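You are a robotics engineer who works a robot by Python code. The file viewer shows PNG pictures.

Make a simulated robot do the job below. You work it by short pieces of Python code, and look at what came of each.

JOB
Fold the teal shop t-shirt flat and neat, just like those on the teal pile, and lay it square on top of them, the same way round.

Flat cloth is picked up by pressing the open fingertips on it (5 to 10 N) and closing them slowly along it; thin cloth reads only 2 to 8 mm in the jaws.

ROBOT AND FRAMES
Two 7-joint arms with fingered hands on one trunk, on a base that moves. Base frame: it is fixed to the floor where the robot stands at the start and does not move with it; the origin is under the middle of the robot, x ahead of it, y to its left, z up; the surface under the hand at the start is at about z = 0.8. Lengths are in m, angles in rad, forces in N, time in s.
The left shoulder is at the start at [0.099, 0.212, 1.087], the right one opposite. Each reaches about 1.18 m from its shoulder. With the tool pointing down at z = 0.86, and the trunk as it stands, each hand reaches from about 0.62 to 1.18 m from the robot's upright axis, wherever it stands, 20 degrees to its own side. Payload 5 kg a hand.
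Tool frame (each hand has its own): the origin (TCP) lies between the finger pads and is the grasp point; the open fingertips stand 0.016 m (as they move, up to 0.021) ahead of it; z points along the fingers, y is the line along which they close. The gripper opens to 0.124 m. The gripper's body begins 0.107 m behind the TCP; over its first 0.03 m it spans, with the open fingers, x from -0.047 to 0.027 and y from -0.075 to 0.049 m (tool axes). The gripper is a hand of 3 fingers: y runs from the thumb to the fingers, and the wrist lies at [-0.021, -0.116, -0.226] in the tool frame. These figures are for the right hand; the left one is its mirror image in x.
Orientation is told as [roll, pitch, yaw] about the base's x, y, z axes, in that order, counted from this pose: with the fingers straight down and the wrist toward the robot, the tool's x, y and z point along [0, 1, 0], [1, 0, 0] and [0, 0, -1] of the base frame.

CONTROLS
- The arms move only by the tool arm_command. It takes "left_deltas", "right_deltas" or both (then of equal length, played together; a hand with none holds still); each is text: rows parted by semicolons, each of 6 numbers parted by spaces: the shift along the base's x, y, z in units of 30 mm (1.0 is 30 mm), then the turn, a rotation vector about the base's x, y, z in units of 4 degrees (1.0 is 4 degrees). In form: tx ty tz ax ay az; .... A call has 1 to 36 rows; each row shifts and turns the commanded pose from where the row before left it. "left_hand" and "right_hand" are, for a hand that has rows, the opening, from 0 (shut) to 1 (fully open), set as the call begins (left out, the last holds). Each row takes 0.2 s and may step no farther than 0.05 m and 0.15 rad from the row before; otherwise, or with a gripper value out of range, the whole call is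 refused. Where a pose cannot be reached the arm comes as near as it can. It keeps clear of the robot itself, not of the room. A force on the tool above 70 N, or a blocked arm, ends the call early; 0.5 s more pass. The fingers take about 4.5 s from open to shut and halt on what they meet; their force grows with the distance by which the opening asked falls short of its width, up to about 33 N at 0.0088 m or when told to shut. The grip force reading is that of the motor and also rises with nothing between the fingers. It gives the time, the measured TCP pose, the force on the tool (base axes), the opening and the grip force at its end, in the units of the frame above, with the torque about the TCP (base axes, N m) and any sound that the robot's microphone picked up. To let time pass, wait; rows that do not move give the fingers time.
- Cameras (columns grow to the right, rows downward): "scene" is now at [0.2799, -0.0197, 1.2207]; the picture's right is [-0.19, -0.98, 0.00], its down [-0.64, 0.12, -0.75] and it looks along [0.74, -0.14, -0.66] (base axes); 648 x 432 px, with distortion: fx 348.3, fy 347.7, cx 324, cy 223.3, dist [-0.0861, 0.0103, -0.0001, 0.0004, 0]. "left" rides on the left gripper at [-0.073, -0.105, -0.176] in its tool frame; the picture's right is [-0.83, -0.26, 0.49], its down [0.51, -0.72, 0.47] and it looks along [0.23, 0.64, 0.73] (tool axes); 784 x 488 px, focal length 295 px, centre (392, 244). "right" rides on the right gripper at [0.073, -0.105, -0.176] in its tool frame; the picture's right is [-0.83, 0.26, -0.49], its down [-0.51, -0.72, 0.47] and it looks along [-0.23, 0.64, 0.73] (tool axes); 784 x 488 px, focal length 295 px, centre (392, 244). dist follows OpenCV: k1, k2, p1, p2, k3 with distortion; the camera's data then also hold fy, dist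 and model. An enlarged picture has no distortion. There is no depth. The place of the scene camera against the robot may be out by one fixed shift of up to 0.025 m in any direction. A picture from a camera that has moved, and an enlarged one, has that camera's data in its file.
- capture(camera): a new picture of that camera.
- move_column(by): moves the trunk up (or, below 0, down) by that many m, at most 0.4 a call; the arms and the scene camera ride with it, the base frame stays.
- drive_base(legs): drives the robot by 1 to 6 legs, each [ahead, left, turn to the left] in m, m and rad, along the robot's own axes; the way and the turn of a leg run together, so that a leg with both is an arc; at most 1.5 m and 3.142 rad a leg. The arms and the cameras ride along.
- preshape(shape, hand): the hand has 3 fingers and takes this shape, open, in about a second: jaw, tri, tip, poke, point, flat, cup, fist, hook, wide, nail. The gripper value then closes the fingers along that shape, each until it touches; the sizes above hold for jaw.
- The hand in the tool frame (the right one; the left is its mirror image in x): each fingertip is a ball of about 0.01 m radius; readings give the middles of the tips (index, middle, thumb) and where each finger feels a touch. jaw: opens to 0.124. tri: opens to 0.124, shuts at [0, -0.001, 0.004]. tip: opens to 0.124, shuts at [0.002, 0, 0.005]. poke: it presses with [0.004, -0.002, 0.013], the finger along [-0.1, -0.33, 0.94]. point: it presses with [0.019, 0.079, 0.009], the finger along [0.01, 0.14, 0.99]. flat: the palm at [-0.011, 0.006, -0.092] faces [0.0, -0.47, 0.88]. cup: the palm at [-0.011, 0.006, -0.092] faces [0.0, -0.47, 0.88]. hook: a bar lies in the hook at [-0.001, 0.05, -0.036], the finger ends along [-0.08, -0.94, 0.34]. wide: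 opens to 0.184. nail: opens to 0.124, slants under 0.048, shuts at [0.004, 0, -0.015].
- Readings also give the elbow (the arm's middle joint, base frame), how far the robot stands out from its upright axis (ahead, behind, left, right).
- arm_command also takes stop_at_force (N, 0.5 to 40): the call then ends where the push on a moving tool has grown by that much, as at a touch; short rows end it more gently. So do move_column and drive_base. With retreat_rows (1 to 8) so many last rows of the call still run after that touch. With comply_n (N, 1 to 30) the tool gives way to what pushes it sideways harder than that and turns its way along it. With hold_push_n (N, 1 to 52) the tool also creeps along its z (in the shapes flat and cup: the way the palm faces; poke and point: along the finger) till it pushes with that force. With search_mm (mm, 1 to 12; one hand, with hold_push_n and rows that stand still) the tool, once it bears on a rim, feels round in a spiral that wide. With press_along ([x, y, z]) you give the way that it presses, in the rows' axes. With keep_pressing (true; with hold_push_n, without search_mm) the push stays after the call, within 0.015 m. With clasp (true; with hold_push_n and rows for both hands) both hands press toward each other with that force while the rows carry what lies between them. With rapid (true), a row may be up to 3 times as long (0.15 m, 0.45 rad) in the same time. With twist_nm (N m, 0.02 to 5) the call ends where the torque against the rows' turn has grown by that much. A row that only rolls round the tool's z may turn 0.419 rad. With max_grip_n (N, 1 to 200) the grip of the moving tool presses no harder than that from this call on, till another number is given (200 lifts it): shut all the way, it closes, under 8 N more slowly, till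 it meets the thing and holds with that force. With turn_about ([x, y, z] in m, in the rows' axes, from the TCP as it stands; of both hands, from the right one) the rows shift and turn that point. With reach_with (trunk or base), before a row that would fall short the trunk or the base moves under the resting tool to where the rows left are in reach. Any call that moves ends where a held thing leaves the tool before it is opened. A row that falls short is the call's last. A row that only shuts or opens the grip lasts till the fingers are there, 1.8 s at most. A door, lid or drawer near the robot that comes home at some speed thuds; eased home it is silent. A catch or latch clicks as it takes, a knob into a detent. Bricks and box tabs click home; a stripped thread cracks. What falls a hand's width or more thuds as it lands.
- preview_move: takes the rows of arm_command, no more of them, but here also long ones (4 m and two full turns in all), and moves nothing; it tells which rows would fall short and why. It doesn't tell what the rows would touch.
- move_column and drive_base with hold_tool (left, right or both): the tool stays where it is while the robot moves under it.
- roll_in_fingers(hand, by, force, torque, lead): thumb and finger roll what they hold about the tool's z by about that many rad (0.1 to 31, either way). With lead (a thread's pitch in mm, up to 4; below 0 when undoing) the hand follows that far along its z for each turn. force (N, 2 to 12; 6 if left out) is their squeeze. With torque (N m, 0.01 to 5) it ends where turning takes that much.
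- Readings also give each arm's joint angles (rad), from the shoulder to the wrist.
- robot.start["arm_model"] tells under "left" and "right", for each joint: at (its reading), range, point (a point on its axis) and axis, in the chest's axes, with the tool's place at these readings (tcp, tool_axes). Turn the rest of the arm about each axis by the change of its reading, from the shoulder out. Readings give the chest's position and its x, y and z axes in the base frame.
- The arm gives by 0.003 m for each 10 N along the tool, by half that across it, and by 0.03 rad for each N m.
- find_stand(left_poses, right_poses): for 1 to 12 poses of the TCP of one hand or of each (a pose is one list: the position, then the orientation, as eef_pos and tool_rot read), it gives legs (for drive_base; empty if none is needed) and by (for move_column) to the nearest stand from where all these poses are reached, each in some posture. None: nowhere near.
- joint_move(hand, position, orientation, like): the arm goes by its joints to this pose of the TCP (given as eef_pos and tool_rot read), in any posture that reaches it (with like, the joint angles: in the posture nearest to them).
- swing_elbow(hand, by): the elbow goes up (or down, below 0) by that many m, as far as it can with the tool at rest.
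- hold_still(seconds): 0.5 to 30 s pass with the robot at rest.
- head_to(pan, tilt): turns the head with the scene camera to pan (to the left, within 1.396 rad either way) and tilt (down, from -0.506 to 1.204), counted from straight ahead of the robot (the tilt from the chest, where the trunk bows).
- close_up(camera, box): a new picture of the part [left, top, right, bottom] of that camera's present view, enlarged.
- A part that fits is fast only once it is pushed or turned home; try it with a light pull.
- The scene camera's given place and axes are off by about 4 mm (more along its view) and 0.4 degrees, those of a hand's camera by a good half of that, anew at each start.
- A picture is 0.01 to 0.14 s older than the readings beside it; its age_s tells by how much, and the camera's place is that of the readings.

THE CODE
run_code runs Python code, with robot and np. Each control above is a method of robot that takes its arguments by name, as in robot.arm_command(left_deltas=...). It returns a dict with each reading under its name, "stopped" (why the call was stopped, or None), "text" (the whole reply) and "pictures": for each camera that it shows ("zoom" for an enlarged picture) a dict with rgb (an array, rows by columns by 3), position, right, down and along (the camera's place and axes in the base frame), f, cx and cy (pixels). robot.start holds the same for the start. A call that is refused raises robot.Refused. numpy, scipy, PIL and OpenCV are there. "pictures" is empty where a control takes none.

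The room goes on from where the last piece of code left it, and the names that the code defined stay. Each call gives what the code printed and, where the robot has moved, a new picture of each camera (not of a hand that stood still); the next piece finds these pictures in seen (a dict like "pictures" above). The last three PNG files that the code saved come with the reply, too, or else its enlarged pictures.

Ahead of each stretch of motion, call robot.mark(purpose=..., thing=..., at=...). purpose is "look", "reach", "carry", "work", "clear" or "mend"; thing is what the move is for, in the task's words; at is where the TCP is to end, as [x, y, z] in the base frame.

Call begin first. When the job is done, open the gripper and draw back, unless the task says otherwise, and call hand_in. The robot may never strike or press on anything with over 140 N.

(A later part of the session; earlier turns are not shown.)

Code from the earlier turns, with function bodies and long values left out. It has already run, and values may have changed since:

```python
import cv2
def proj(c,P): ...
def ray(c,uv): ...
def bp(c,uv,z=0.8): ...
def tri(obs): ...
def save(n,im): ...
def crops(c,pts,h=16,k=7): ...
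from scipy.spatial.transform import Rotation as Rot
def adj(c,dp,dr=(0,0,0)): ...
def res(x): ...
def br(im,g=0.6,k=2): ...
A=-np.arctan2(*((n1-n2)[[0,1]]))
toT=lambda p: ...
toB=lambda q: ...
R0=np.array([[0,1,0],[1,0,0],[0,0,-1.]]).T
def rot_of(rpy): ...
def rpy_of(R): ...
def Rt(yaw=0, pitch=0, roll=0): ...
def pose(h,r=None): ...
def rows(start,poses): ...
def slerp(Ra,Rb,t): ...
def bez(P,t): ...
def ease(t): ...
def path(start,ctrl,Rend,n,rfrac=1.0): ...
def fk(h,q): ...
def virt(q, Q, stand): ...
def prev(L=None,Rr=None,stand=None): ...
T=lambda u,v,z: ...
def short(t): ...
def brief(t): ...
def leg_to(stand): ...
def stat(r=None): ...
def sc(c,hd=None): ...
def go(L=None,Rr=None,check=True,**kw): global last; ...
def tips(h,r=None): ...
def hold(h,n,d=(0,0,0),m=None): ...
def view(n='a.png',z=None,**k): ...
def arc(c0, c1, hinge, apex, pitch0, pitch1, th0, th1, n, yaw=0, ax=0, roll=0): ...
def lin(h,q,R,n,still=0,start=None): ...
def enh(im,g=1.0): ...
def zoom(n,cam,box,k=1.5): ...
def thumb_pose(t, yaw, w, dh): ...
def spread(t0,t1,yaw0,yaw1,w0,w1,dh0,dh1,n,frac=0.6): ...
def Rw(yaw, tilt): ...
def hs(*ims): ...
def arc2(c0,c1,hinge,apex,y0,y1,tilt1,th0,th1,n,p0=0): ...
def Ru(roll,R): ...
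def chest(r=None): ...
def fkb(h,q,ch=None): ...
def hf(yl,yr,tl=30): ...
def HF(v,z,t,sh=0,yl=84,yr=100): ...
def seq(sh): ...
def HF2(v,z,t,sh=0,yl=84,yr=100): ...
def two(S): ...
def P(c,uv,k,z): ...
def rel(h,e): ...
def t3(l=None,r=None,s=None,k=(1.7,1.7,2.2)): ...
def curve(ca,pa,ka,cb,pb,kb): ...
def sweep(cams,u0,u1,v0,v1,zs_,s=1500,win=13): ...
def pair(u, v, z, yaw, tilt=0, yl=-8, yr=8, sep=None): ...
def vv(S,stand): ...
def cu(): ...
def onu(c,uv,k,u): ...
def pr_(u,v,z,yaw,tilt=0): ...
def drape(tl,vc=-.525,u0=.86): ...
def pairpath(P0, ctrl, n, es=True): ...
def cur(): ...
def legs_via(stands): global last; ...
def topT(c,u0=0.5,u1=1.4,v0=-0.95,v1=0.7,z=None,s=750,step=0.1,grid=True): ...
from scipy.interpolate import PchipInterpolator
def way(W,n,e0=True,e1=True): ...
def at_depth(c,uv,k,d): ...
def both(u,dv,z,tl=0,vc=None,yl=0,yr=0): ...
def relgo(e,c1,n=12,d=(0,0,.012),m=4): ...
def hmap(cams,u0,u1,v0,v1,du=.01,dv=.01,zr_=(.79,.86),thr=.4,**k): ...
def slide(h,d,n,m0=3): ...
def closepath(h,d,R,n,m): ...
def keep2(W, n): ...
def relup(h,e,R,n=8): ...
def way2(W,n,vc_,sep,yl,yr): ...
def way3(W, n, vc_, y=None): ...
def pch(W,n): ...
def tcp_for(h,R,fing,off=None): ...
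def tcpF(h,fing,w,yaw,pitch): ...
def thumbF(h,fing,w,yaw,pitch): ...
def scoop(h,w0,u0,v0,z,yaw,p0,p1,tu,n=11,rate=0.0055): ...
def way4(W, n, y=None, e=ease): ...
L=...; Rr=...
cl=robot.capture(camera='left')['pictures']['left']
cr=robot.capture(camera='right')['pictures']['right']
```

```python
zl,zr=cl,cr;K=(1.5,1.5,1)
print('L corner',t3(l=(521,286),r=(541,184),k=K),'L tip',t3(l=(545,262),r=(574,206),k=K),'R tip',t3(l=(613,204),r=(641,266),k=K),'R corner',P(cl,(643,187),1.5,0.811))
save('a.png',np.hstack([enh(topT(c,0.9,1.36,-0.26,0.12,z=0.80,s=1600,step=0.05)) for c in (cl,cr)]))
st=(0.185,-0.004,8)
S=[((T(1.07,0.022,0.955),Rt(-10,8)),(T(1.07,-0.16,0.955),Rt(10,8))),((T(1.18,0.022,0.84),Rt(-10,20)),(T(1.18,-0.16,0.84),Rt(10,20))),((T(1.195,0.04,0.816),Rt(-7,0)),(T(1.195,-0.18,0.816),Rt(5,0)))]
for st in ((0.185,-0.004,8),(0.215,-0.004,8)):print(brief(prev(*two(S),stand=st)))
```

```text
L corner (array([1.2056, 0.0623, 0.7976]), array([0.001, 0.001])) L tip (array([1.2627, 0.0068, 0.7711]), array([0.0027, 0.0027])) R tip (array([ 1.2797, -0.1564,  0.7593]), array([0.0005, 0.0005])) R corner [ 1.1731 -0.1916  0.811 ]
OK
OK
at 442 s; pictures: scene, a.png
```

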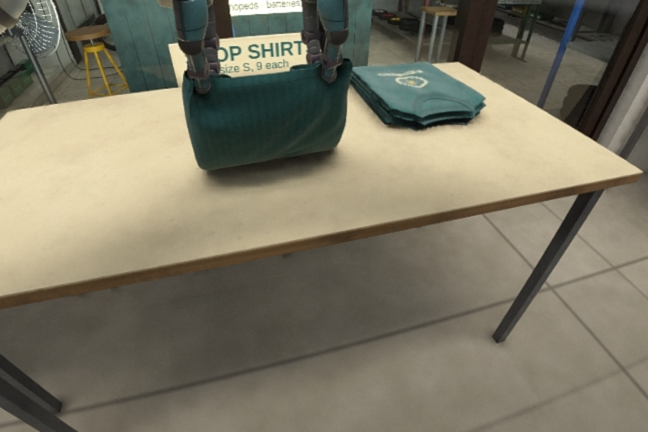

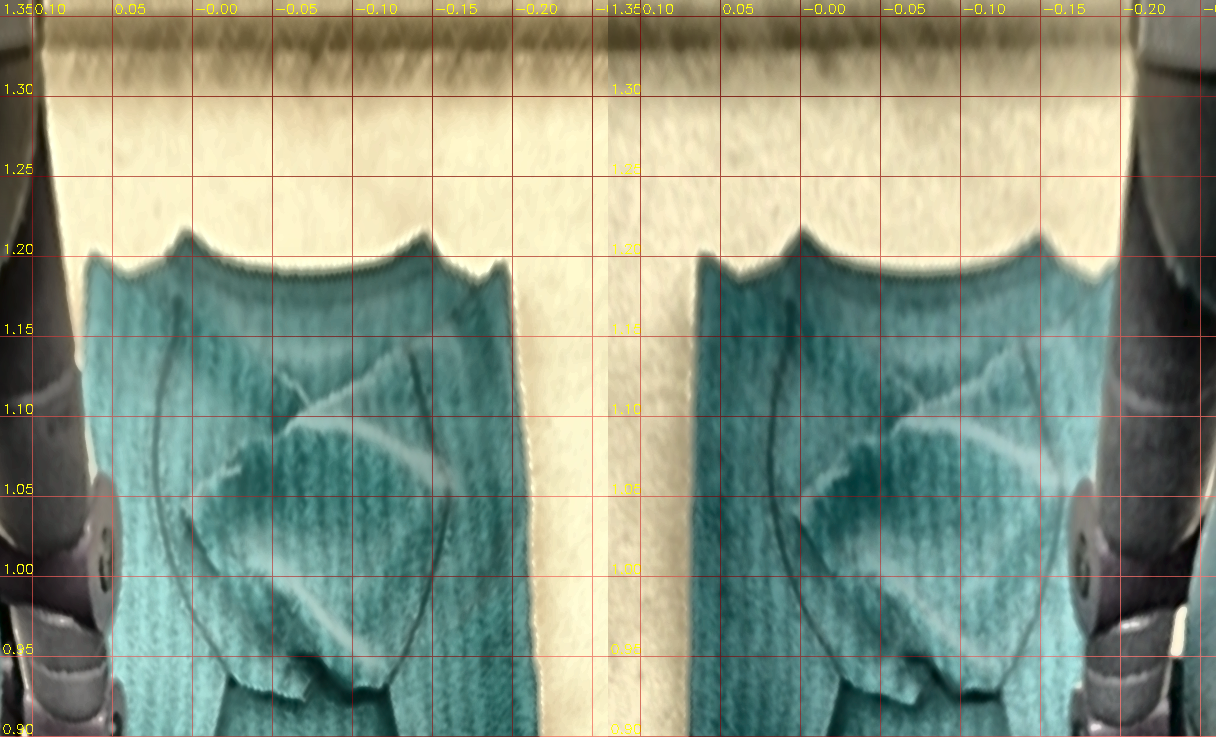

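```python
last=robot.drive_base(legs=[leg_to((0.17,-0.005,8))]);stat()
L,Rr=way4([(1.03,-0.067,0.975,0.182,4),(1.10,-0.067,0.912,0.182,12),(1.142,-0.067,0.865,0.182,18)],10)
go(L,Rr)
zs=zoom('a.png','scene',[120,60,460,300],1.6)
cl=robot.capture(camera='left')['pictures']['left'];save('b.png',cv2.resize(enh(cl['rgb']),None,fx=1.5,fy=1.5,interpolation=cv2.INTER_CUBIC))
cr=robot.capture(camera='right')['pictures']['right'];save('c.png',cv2.resize(enh(cr['rgb']),None,fx=1.5,fy=1.5,interpolation=cv2.INTER_CUBIC))
```

```text
t 448.2 stopped None
left [0.9518 0.021  1.0274] ypr [-10.   -2.9   0. ] F [-0.5 -0.4 -1.2] w 0.001 g 33.1 q [2.234, 0.442, -1.267, 1.792, 1.077, -1.499, 0.986] elb [0.66 0.45 1.11]
right [ 0.9505 -0.1606  1.0263] ypr [10.2 -2.8 -0.2] F [ 0.  -0.1 -0.6] w 0.0 g 33.2 q [-0.325, 2.096, 1.175, 2.005, 1.337, -1.152, 0.981] elb [ 0.57 -0.57  1.23]
base [ 0.1663 -0.0094] 8.1 chest [0.2516 0.0035 1.0983]
t 451.2 stopped None
left [1.1399 0.0238 0.8659] ypr [-9.9 17.8 -0.1] F [-0.5 -0.4 -0.3] w 0.001 g 32.6 q [2.143, 0.028, -1.316, 0.757, 1.216, -1.391, 0.401] elb [0.72 0.26 1.07]
right [ 1.1409 -0.1576  0.8664] ypr [ 9.9 18.1 -0.1] F [-0.4  0.1 -0.2] w 0.0 g 33.1 q [-0.684, 2.513, 1.15, 1.154, 1.721, -1.117, 0.466] elb [ 0.72 -0.4   1.17]
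base [ 0.1665 -0.0094] 8.1 chest [0.2503 0.0035 1.0977]
at 453 s; pictures: scene, right, left, a.png, b.png, c.png
```

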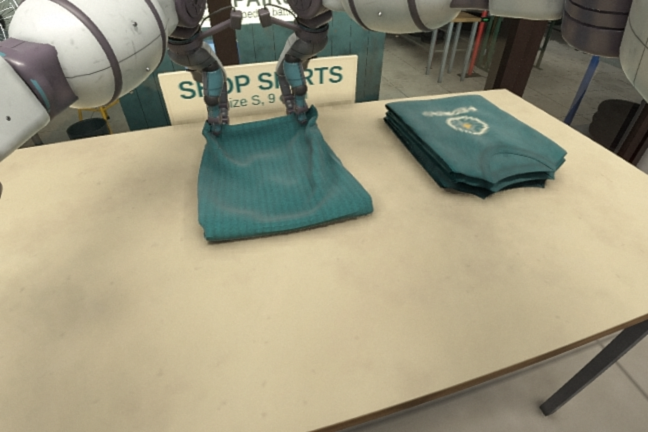

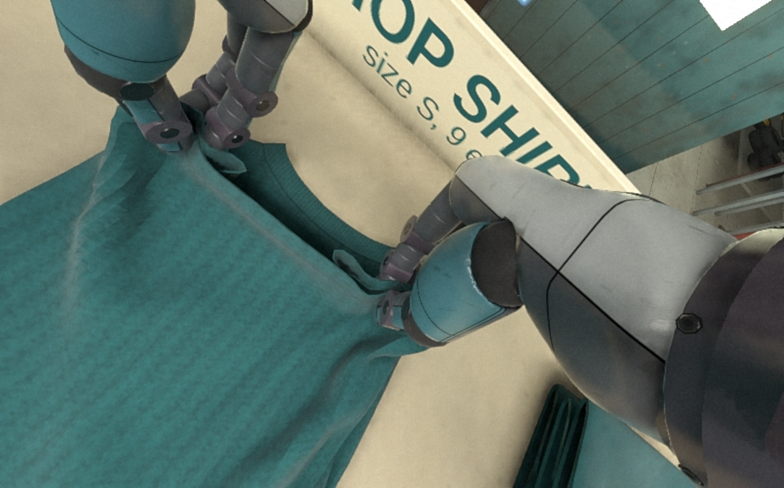

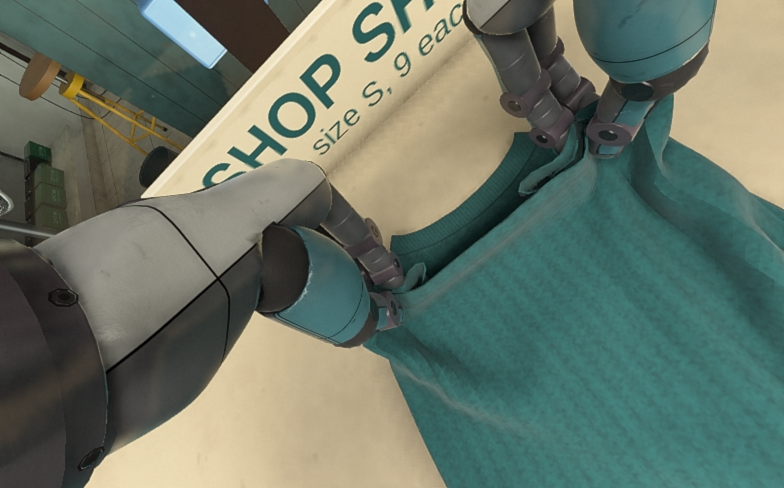

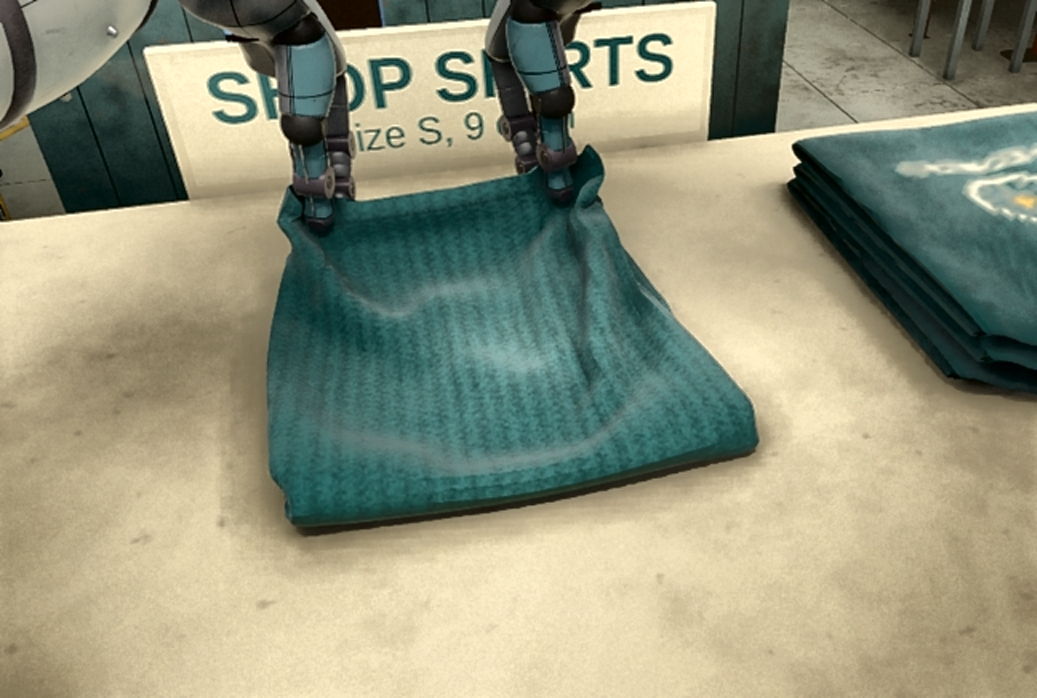

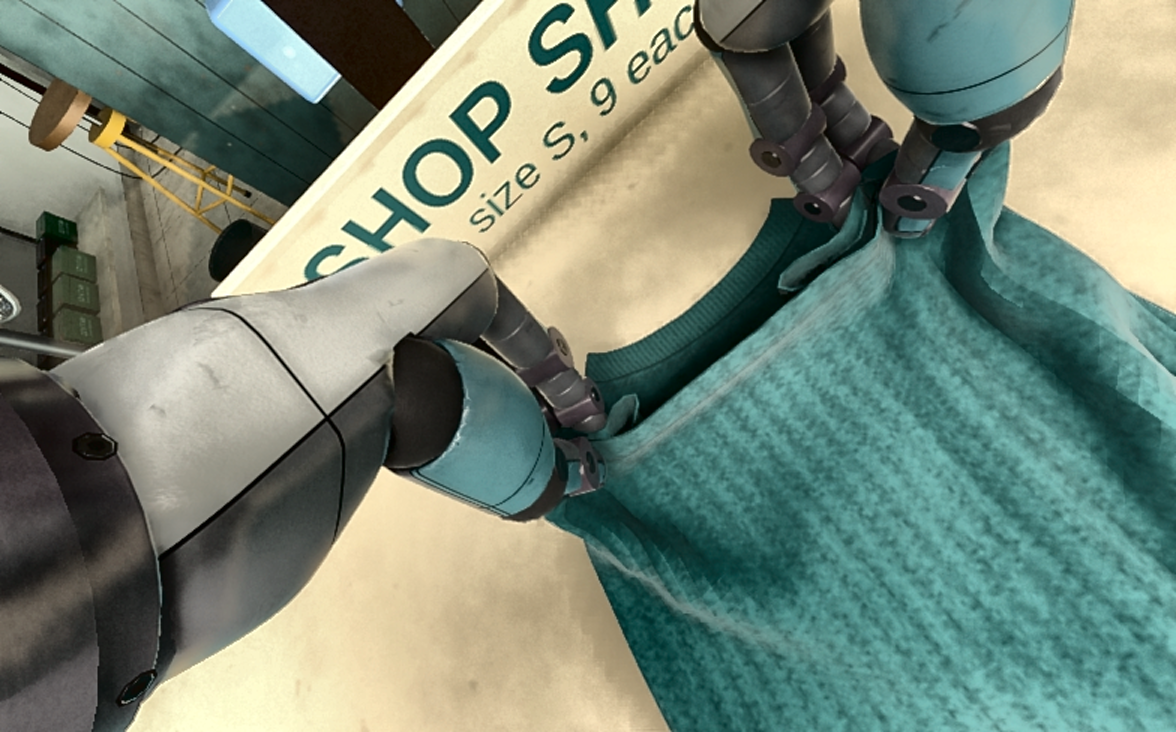

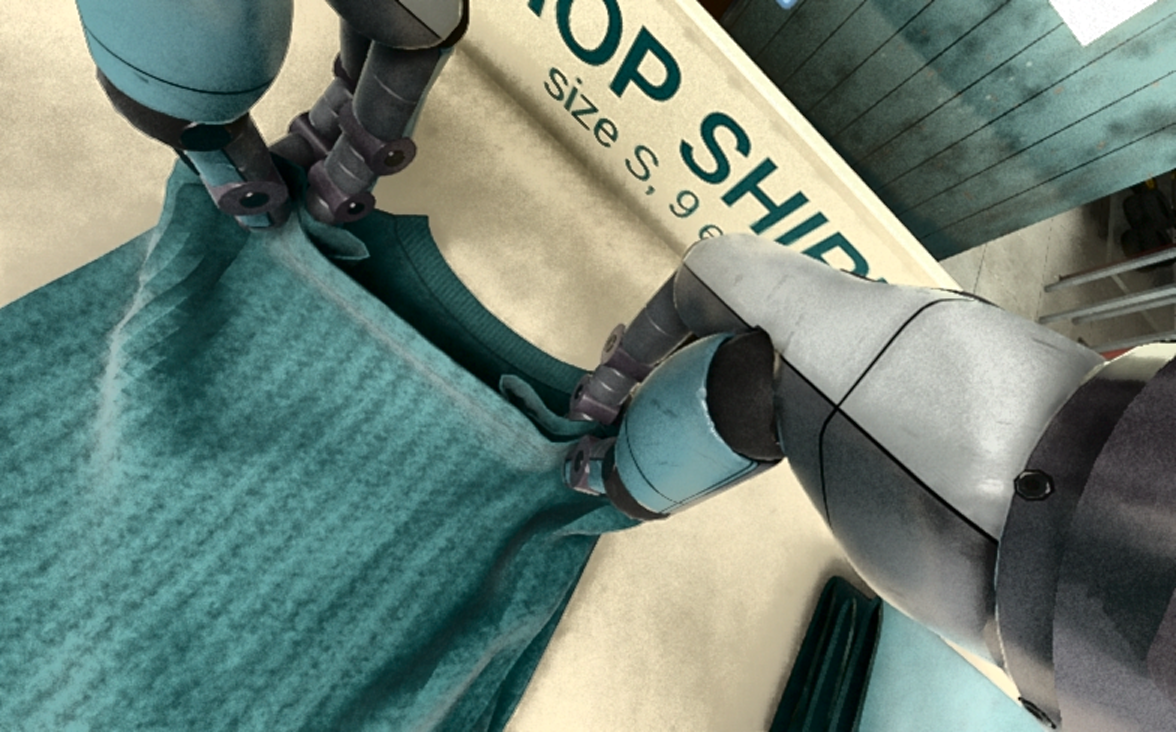

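```python
zl,zr=cl,cr;K=(1.5,1.5,1)
print('L tip',P(cl,(587,353),1.5,0.80),P(cr,(428,215),1.5,0.80),t3(l=(587,353),r=(428,215),k=K))
print('R tip',P(cl,(772,199),1.5,0.80))
print('hem mid?',t3(l=(636,396),r=(368,255),k=K),t3(l=(781,289),r=(503,378),k=K))
view('a.png',u0=0.78,u1=1.35,v0=-0.7,v1=0.15,s=1400,z=0.808)
```

```text
L tip [1.216  0.0033 0.8   ] [ 1.2146 -0.0039  0.8   ] (array([1.2346, 0.0095, 0.7612]), array([0.0008, 0.0008]))
R tip [ 1.2133 -0.1476  0.8   ]
hem mid? (array([ 1.1608, -0.0093,  0.8283]), array([0.0003, 0.0003])) (array([ 1.1542, -0.1031,  0.833 ]), array([0.0003, 0.0003]))
at 457 s; pictures: a.png
```

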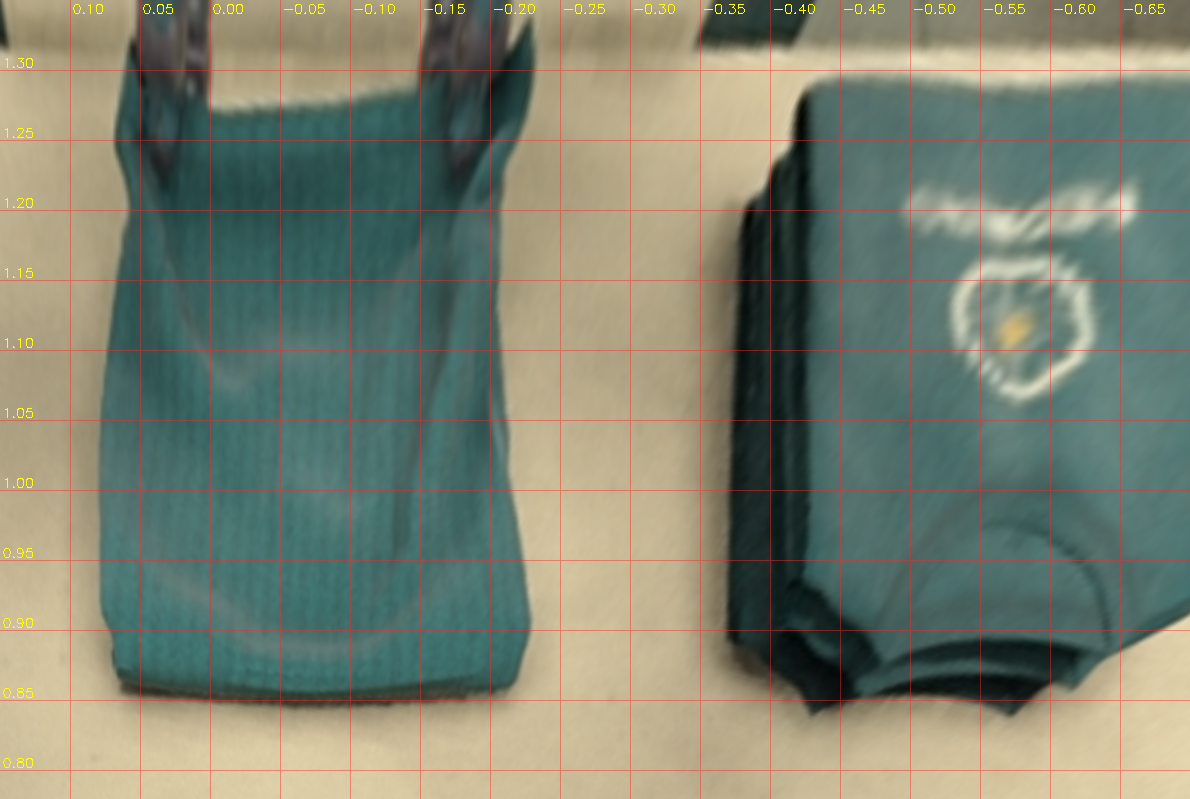

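```python
L,Rr=way4([(1.154,-0.067,0.852,0.183,19),(1.161,-0.067,0.838,0.184,20)],4)
go(L,Rr)
robot.mark(purpose='clear',thing='hem of the teal t-shirt',at=list(map(float,T(1.168,-0.159,0.85))))
L,Rr=way4([(1.172,-0.067,0.848,0.184,14)],7)
go(L,Rr,left_hand=0.036/0.124,right_hand=0.036/0.124)
print(tips('left'),tips('right'))
zs=zoom('a.png','scene',[160,80,400,260],1.6)
cl=robot.capture(camera='left')['pictures']['left'];save('b.png',cv2.resize(enh(cl['rgb']),None,fx=1.5,fy=1.5,interpolation=cv2.INTER_CUBIC))
cr=robot.capture(camera='right')['pictures']['right'];save('c.png',cv2.resize(enh(cr['rgb']),None,fx=1.5,fy=1.5,interpolation=cv2.INTER_CUBIC))
```

```text
t 462.4 stopped None
left [1.1609 0.0255 0.8387] ypr [-10.2  19.8  -0. ] F [ 0.1 -0.6 -0.2] w 0.001 g 33.2 q [2.164, -0.089, -1.396, 0.485, 1.321, -1.328, 0.258] elb [0.72 0.2  1.07]
right [ 1.1608 -0.1588  0.8379] ypr [10.2 19.8  0.4] F [-0.4 -0.   0. ] w 0.0 g 33.1 q [-0.775, 2.559, 1.225, 1.023, 1.714, -1.147, 0.391] elb [ 0.74 -0.38  1.14]
base [ 0.1665 -0.0093] 8.1 chest [0.2502 0.0037 1.0977]
t 464.6 stopped None
left [1.1729 0.0247 0.8476] ypr [-10.2  14.3   0.1] F [-0.6 -0.2 -0.7] w 0.0365 g 0.0 q [2.161, -0.024, -1.398, 0.62, 1.278, -1.262, 0.333] elb [0.72 0.24 1.07]
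right [ 1.1726 -0.1597  0.8478] ypr [ 9.9 14.2 -0. ] F [-0.3 -0.4 -0.2] w 0.0365 g 0.0 q [-0.752, 2.527, 1.213, 1.086, 1.655, -1.061, 0.443] elb [ 0.73 -0.39  1.15]
base [ 0.1664 -0.0094] 8.0 chest [0.2507 0.0033 1.0976]
[[1.1955 0.0124 0.8354]
 [1.2011 0.0359 0.8357]
 [1.1456 0.0296 0.8513]] [[ 1.1973 -0.1479  0.8362]
 [ 1.2006 -0.1709  0.8363]
 [ 1.1449 -0.1654  0.852 ]]
at 465 s; pictures: scene, right, left, a.png, b.png, c.png
```

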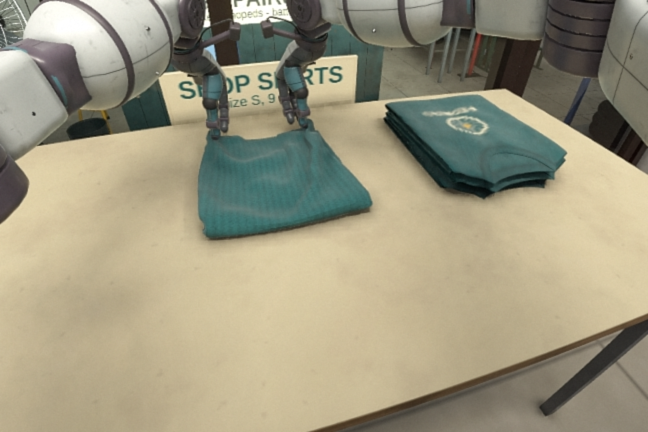

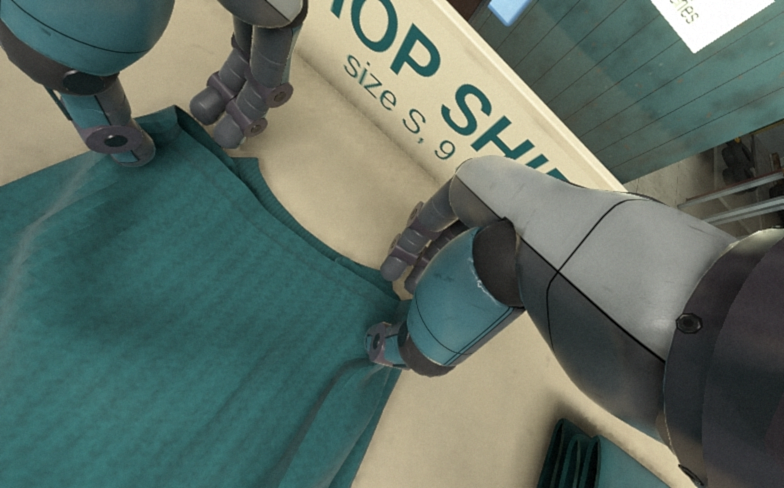

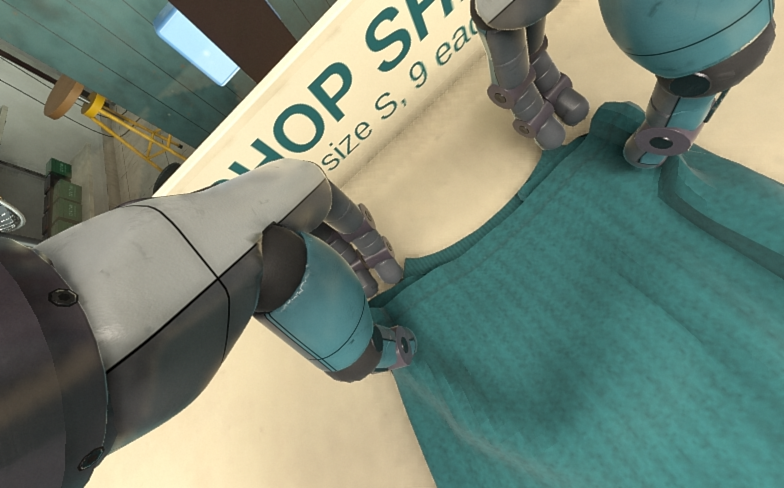

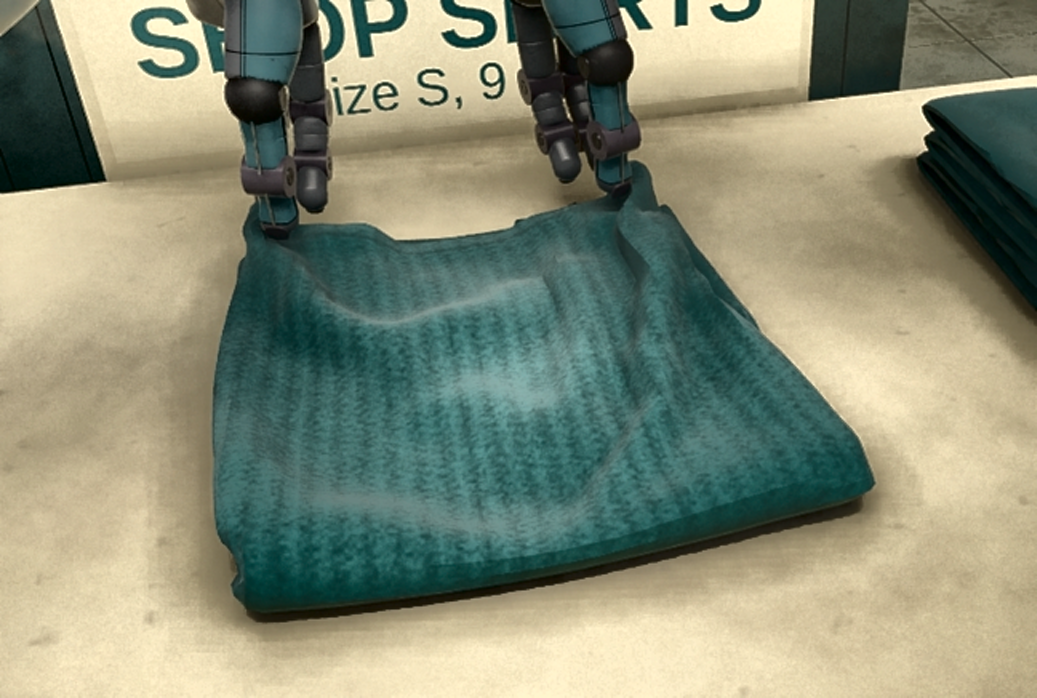

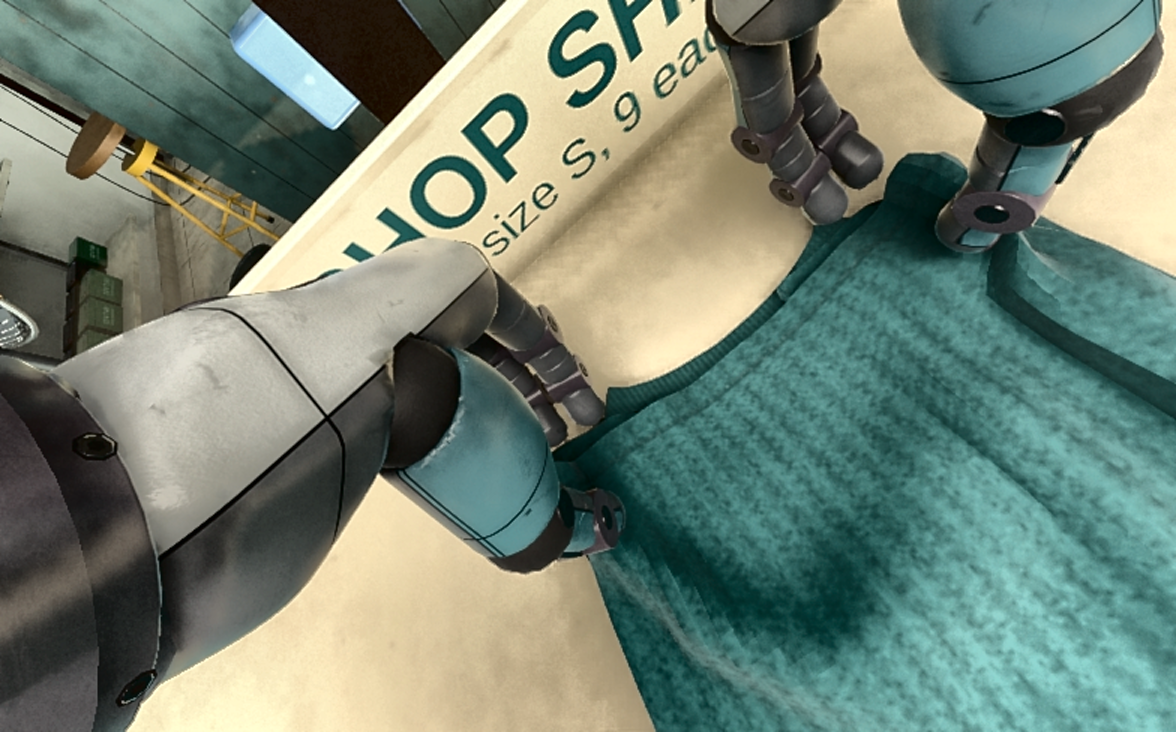

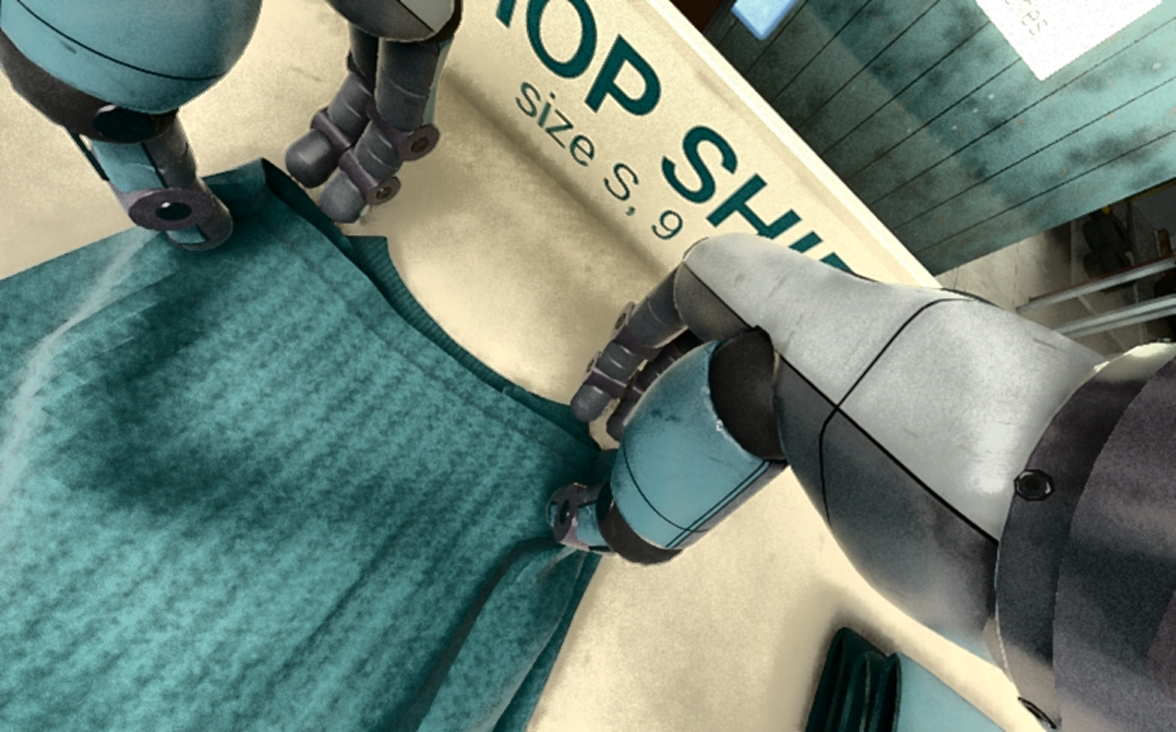

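```python
cs=sc(robot.capture(camera='scene')['pictures']['scene'])
save('a.png',np.vstack([np.hstack([enh(topT(c,1.0,1.26,-0.26,0.12,z=z,s=1900,step=0.02)) for c in (cl,cr)]) for z in (0.80,0.815)]))
zl=zoom('b.png','left',[520,60,760,260],1.3)
zr=zoom('c.png','right',[30,60,290,260],1.3)
```

```text
at 465 s; pictures: a.png, b.png, c.png
```

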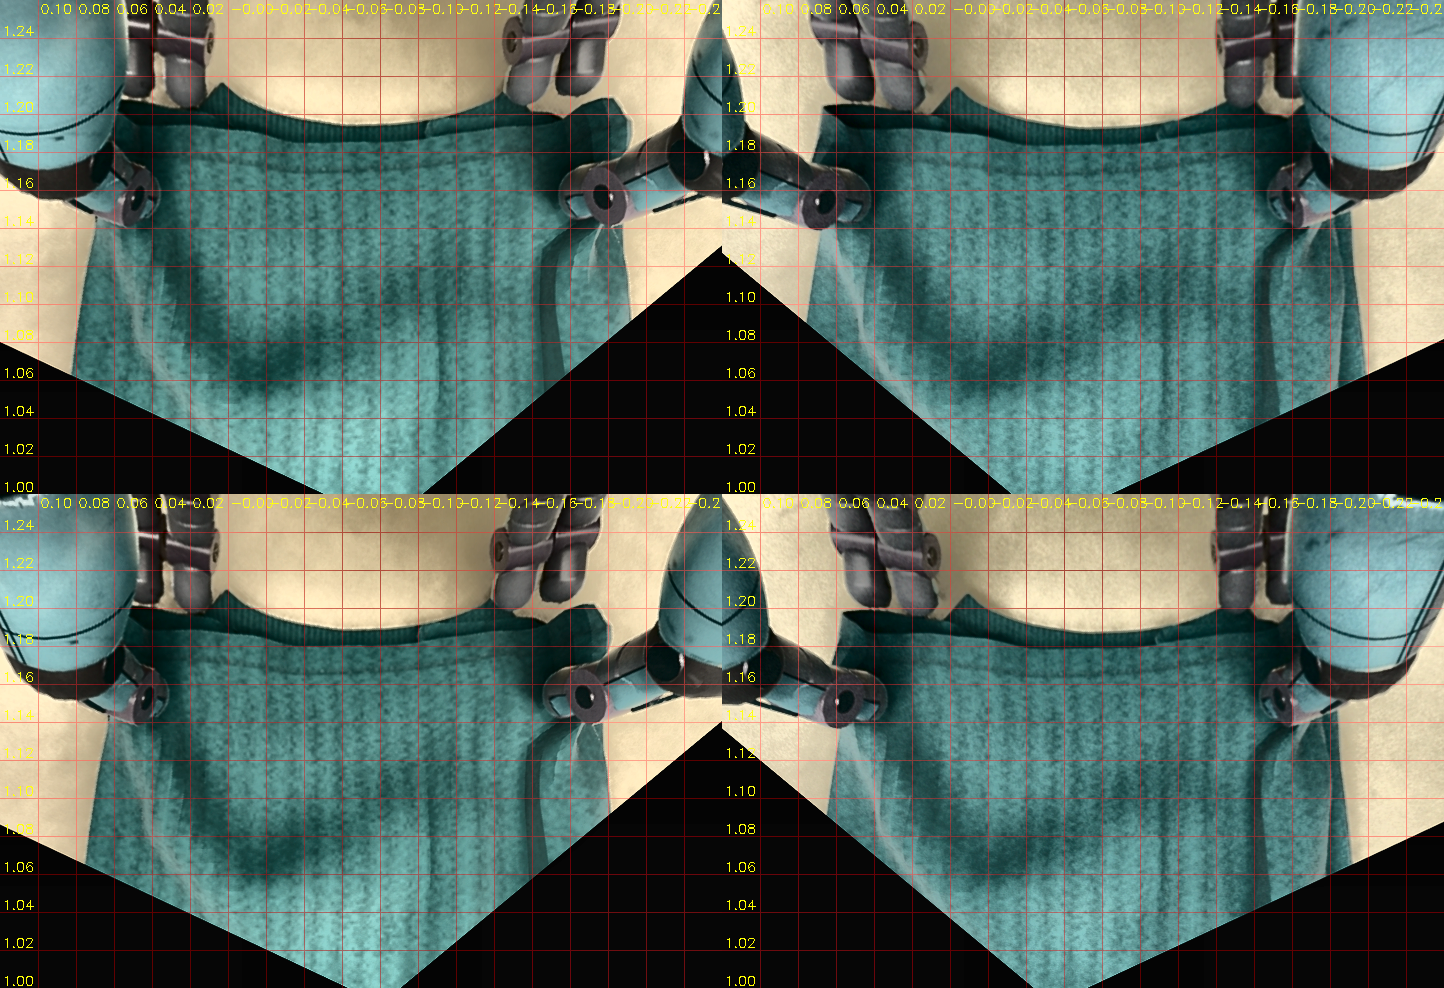

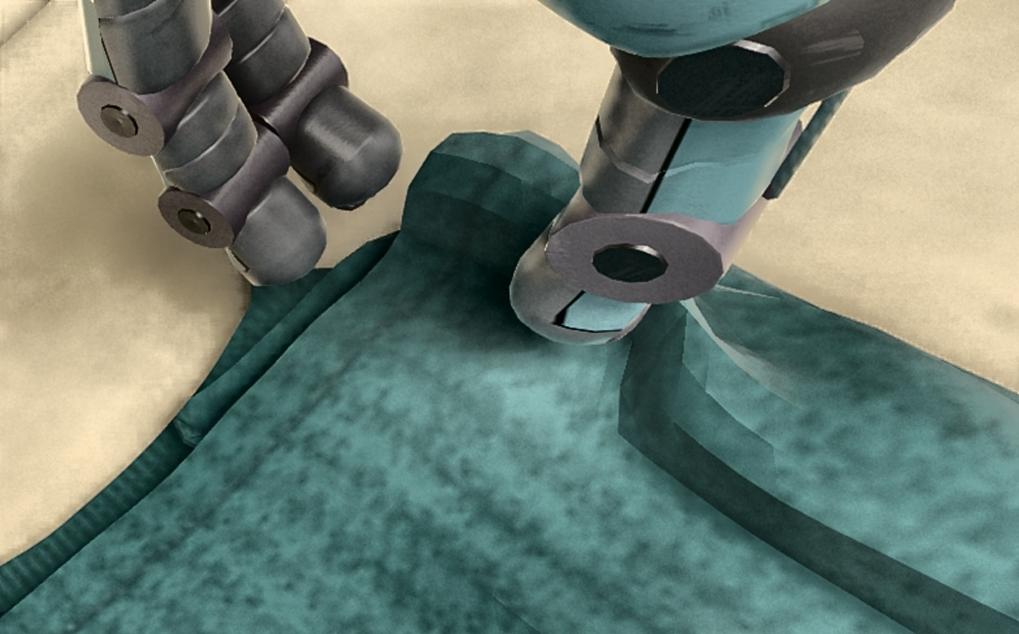

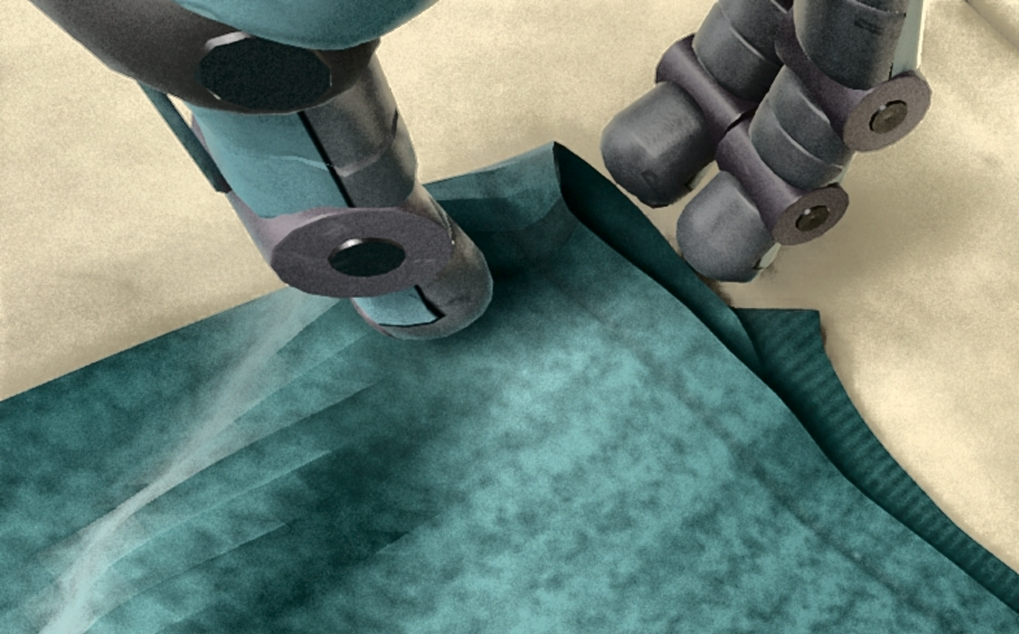

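```python
robot.mark(purpose='reach',thing='collar end of the folded teal t-shirt',at=list(map(float,T(1.178,-0.168,0.817))))
pl,Rl=tcpF('left',(1.212,0.034,0.8165),0.045,-5,3);pr,Rr_=tcpF('right',(1.211,-0.173,0.8165),0.045,5,3)
print(toT(pl),toT(pr),thumbF('left',(1.212,0.034,0.8165),0.045,-5,3),thumbF('right',(1.211,-0.173,0.8165),0.045,5,3))
L=path(pose('left'),[pl+[0,0,0.028],pl],Rl,8,0.8);Rr=path(pose('right'),[pr+[0,0,0.028],pr],Rr_,8,0.8)
go(L,Rr,left_hand=0.045/0.124,right_hand=0.045/0.124)
print(tips('left'),tips('right'))
zl=zoom('b.png','left',[340,60,760,400],1.4)
zr=zoom('c.png','right',[30,60,450,400],1.4)
```

```text
[1.1793 0.0328 0.8232] [ 1.1783 -0.1718  0.8232] [1.1458 0.0358 0.8215] [ 1.1448 -0.1748  0.8215]
t 466.8 stopped None
left [1.1792 0.0326 0.8235] ypr [-4.9  3.2  0.1] F [-0.7 -0.1 -0.2] w 0.0446 g 0.0 q [2.119, 0.124, -1.475, 0.925, 1.108, -1.103, 0.653] elb [0.71 0.3  1.05]
right [ 1.1781 -0.1717  0.8231] ypr [ 5.1  2.9 -0.3] F [-0.1 -0.5  0.5] w 0.0442 g 0.0 q [-0.735, 2.438, 1.134, 1.278, 1.403, -0.857, 0.754] elb [ 0.71 -0.43  1.15]
base [ 0.1664 -0.0094] 8.0 chest [0.2501 0.0033 1.0985]
[[1.2101 0.0224 0.8167]
 [1.212  0.0462 0.8171]
 [1.1456 0.0352 0.8221]] [[ 1.2086 -0.1604  0.817 ]
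 [ 1.2116 -0.1853  0.8165]
 [ 1.1455 -0.1746  0.8211]]
at 467 s; pictures: scene, right, left, b.png, c.png
```

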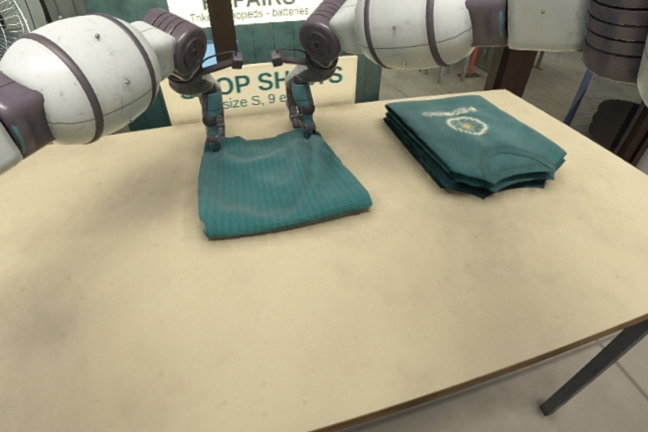

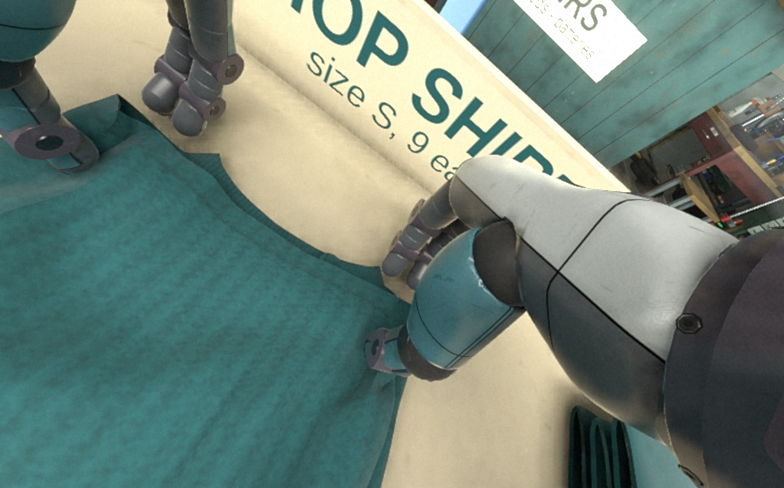

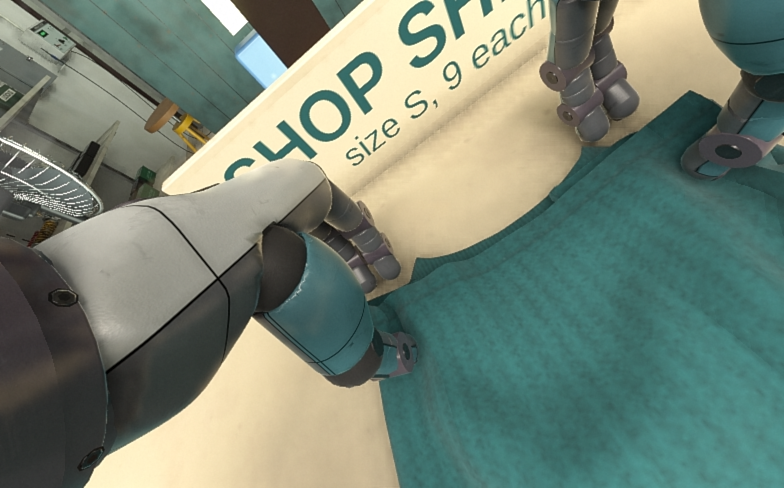

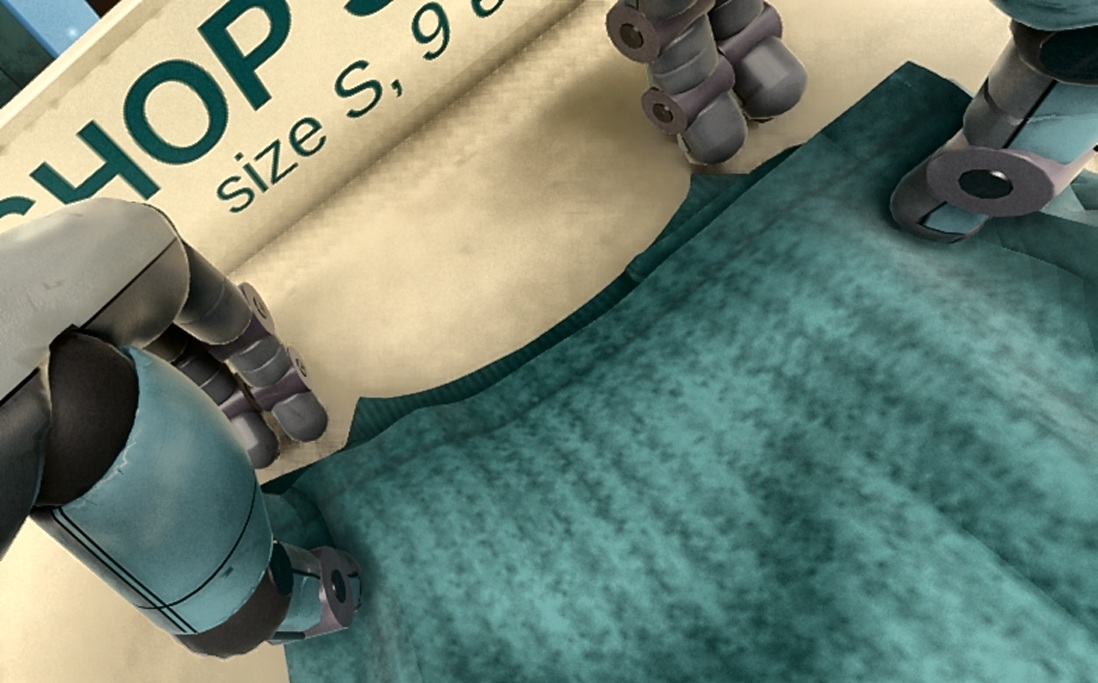

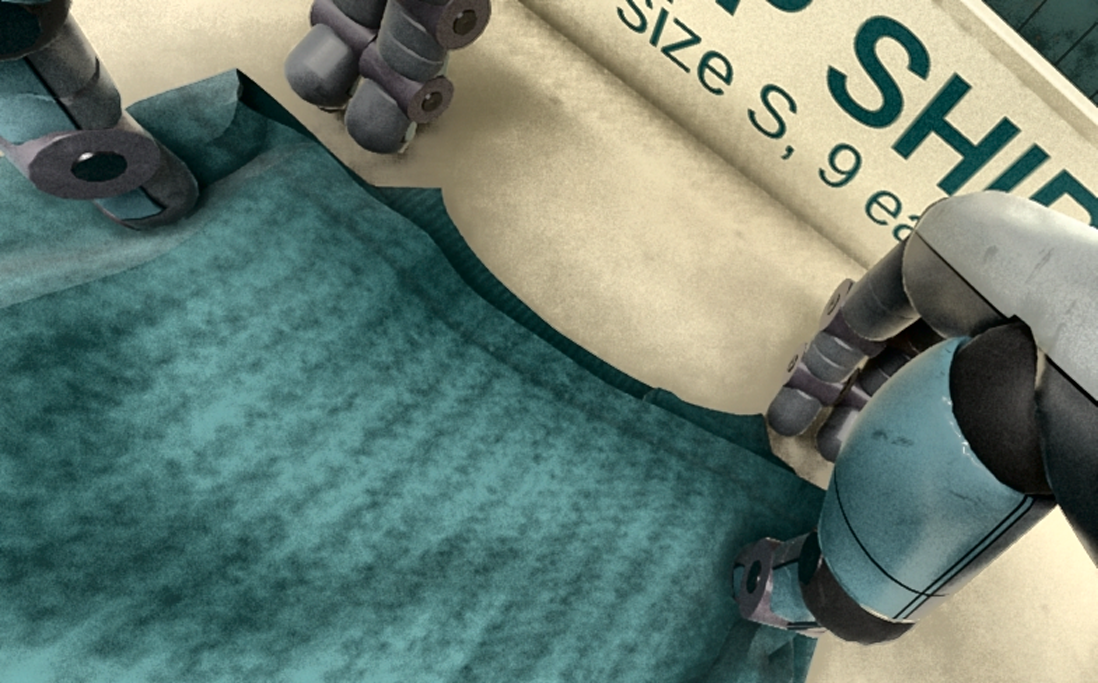

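```python
go(hold('left',2,(-0.004,0,0.001),2),hold('right',2,(-0.004,0,0.001),2),left_hand=0.051/0.124,right_hand=0.051/0.124)
go(hold('left',4,(0,0,-0.005),2),hold('right',4,(0,0,-0.005),2),hold_push_n=7)
print(tips('left'),tips('right'))
go(hold('left',12),hold('right',12),left_hand=0,right_hand=0,hold_push_n=7)
print(tips('left'),tips('right'))
zl=zoom('b.png','left',[340,60,760,400],1.4)
zr=zoom('c.png','right',[30,60,450,400],1.4)
```

```text
t 467.7 stopped None
left [1.1751 0.0332 0.8237] ypr [-4.9  3.2  0.1] F [-0.   0.1 -0.3] w 0.0516 g 0.1 q [2.119, 0.134, -1.475, 0.949, 1.103, -1.108, 0.667] elb [0.71 0.31 1.05]
right [ 1.1741 -0.1718  0.824 ] ypr [ 5.1  2.9 -0.3] F [ 0.1 -0.6  0.2] w 0.0509 g 0.0 q [-0.73, 2.431, 1.131, 1.297, 1.395, -0.859, 0.766] elb [ 0.71 -0.44  1.15]
base [ 0.1665 -0.0094] 8.0 chest [0.2504 0.0034 1.0984]
t 469.2 stopped None
left [1.1742 0.032  0.8172] ypr [-4.9  3.2 -0. ] F [ 0.7 -0.3  7.3] w 0.0502 g 0.1 q [2.108, 0.133, -1.473, 0.944, 1.096, -1.101, 0.665] elb [0.71 0.31 1.05]
right [ 1.1728 -0.1716  0.8187] ypr [ 5.1  3.1 -0.3] F [ 0.3 -1.3  6.1] w 0.0506 g 0.1 q [-0.737, 2.435, 1.127, 1.288, 1.4, -0.853, 0.763] elb [ 0.71 -0.43  1.15]
base [ 0.1664 -0.0094] 8.0 chest [0.2489 0.0035 1.0986]
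[[1.2077 0.0208 0.8101]
 [1.2103 0.0448 0.8097]
 [1.1388 0.0361 0.8151]] [[ 1.2066 -0.1605  0.8118]
 [ 1.2088 -0.1843  0.8115]
 [ 1.1357 -0.1745  0.8178]]
t 474.2 stopped None
left [1.1734 0.0318 0.8173] ypr [-4.9  3.  -0.1] F [-2.  -0.9  7.2] w 0.0 g 33.2 q [2.107, 0.134, -1.473, 0.951, 1.093, -1.1, 0.67] elb [0.71 0.31 1.04]
right [ 1.1723 -0.1714  0.818 ] ypr [ 5.2  3.  -0.3] F [-2.4 -0.8  6.4] w 0.0 g 33.2 q [-0.737, 2.435, 1.126, 1.292, 1.396, -0.85, 0.768] elb [ 0.71 -0.44  1.15]
base [ 0.1664 -0.0094] 8.0 chest [0.2483 0.0036 1.0986]
[[1.1709 0.0236 0.8144]
 [1.1716 0.0485 0.8141]
 [1.1529 0.034  0.8157]] [[ 1.1697 -0.1632  0.8151]
 [ 1.1711 -0.1888  0.8159]
 [ 1.1535 -0.1734  0.8153]]
at 474 s; pictures: scene, right, left, b.png, c.png
```

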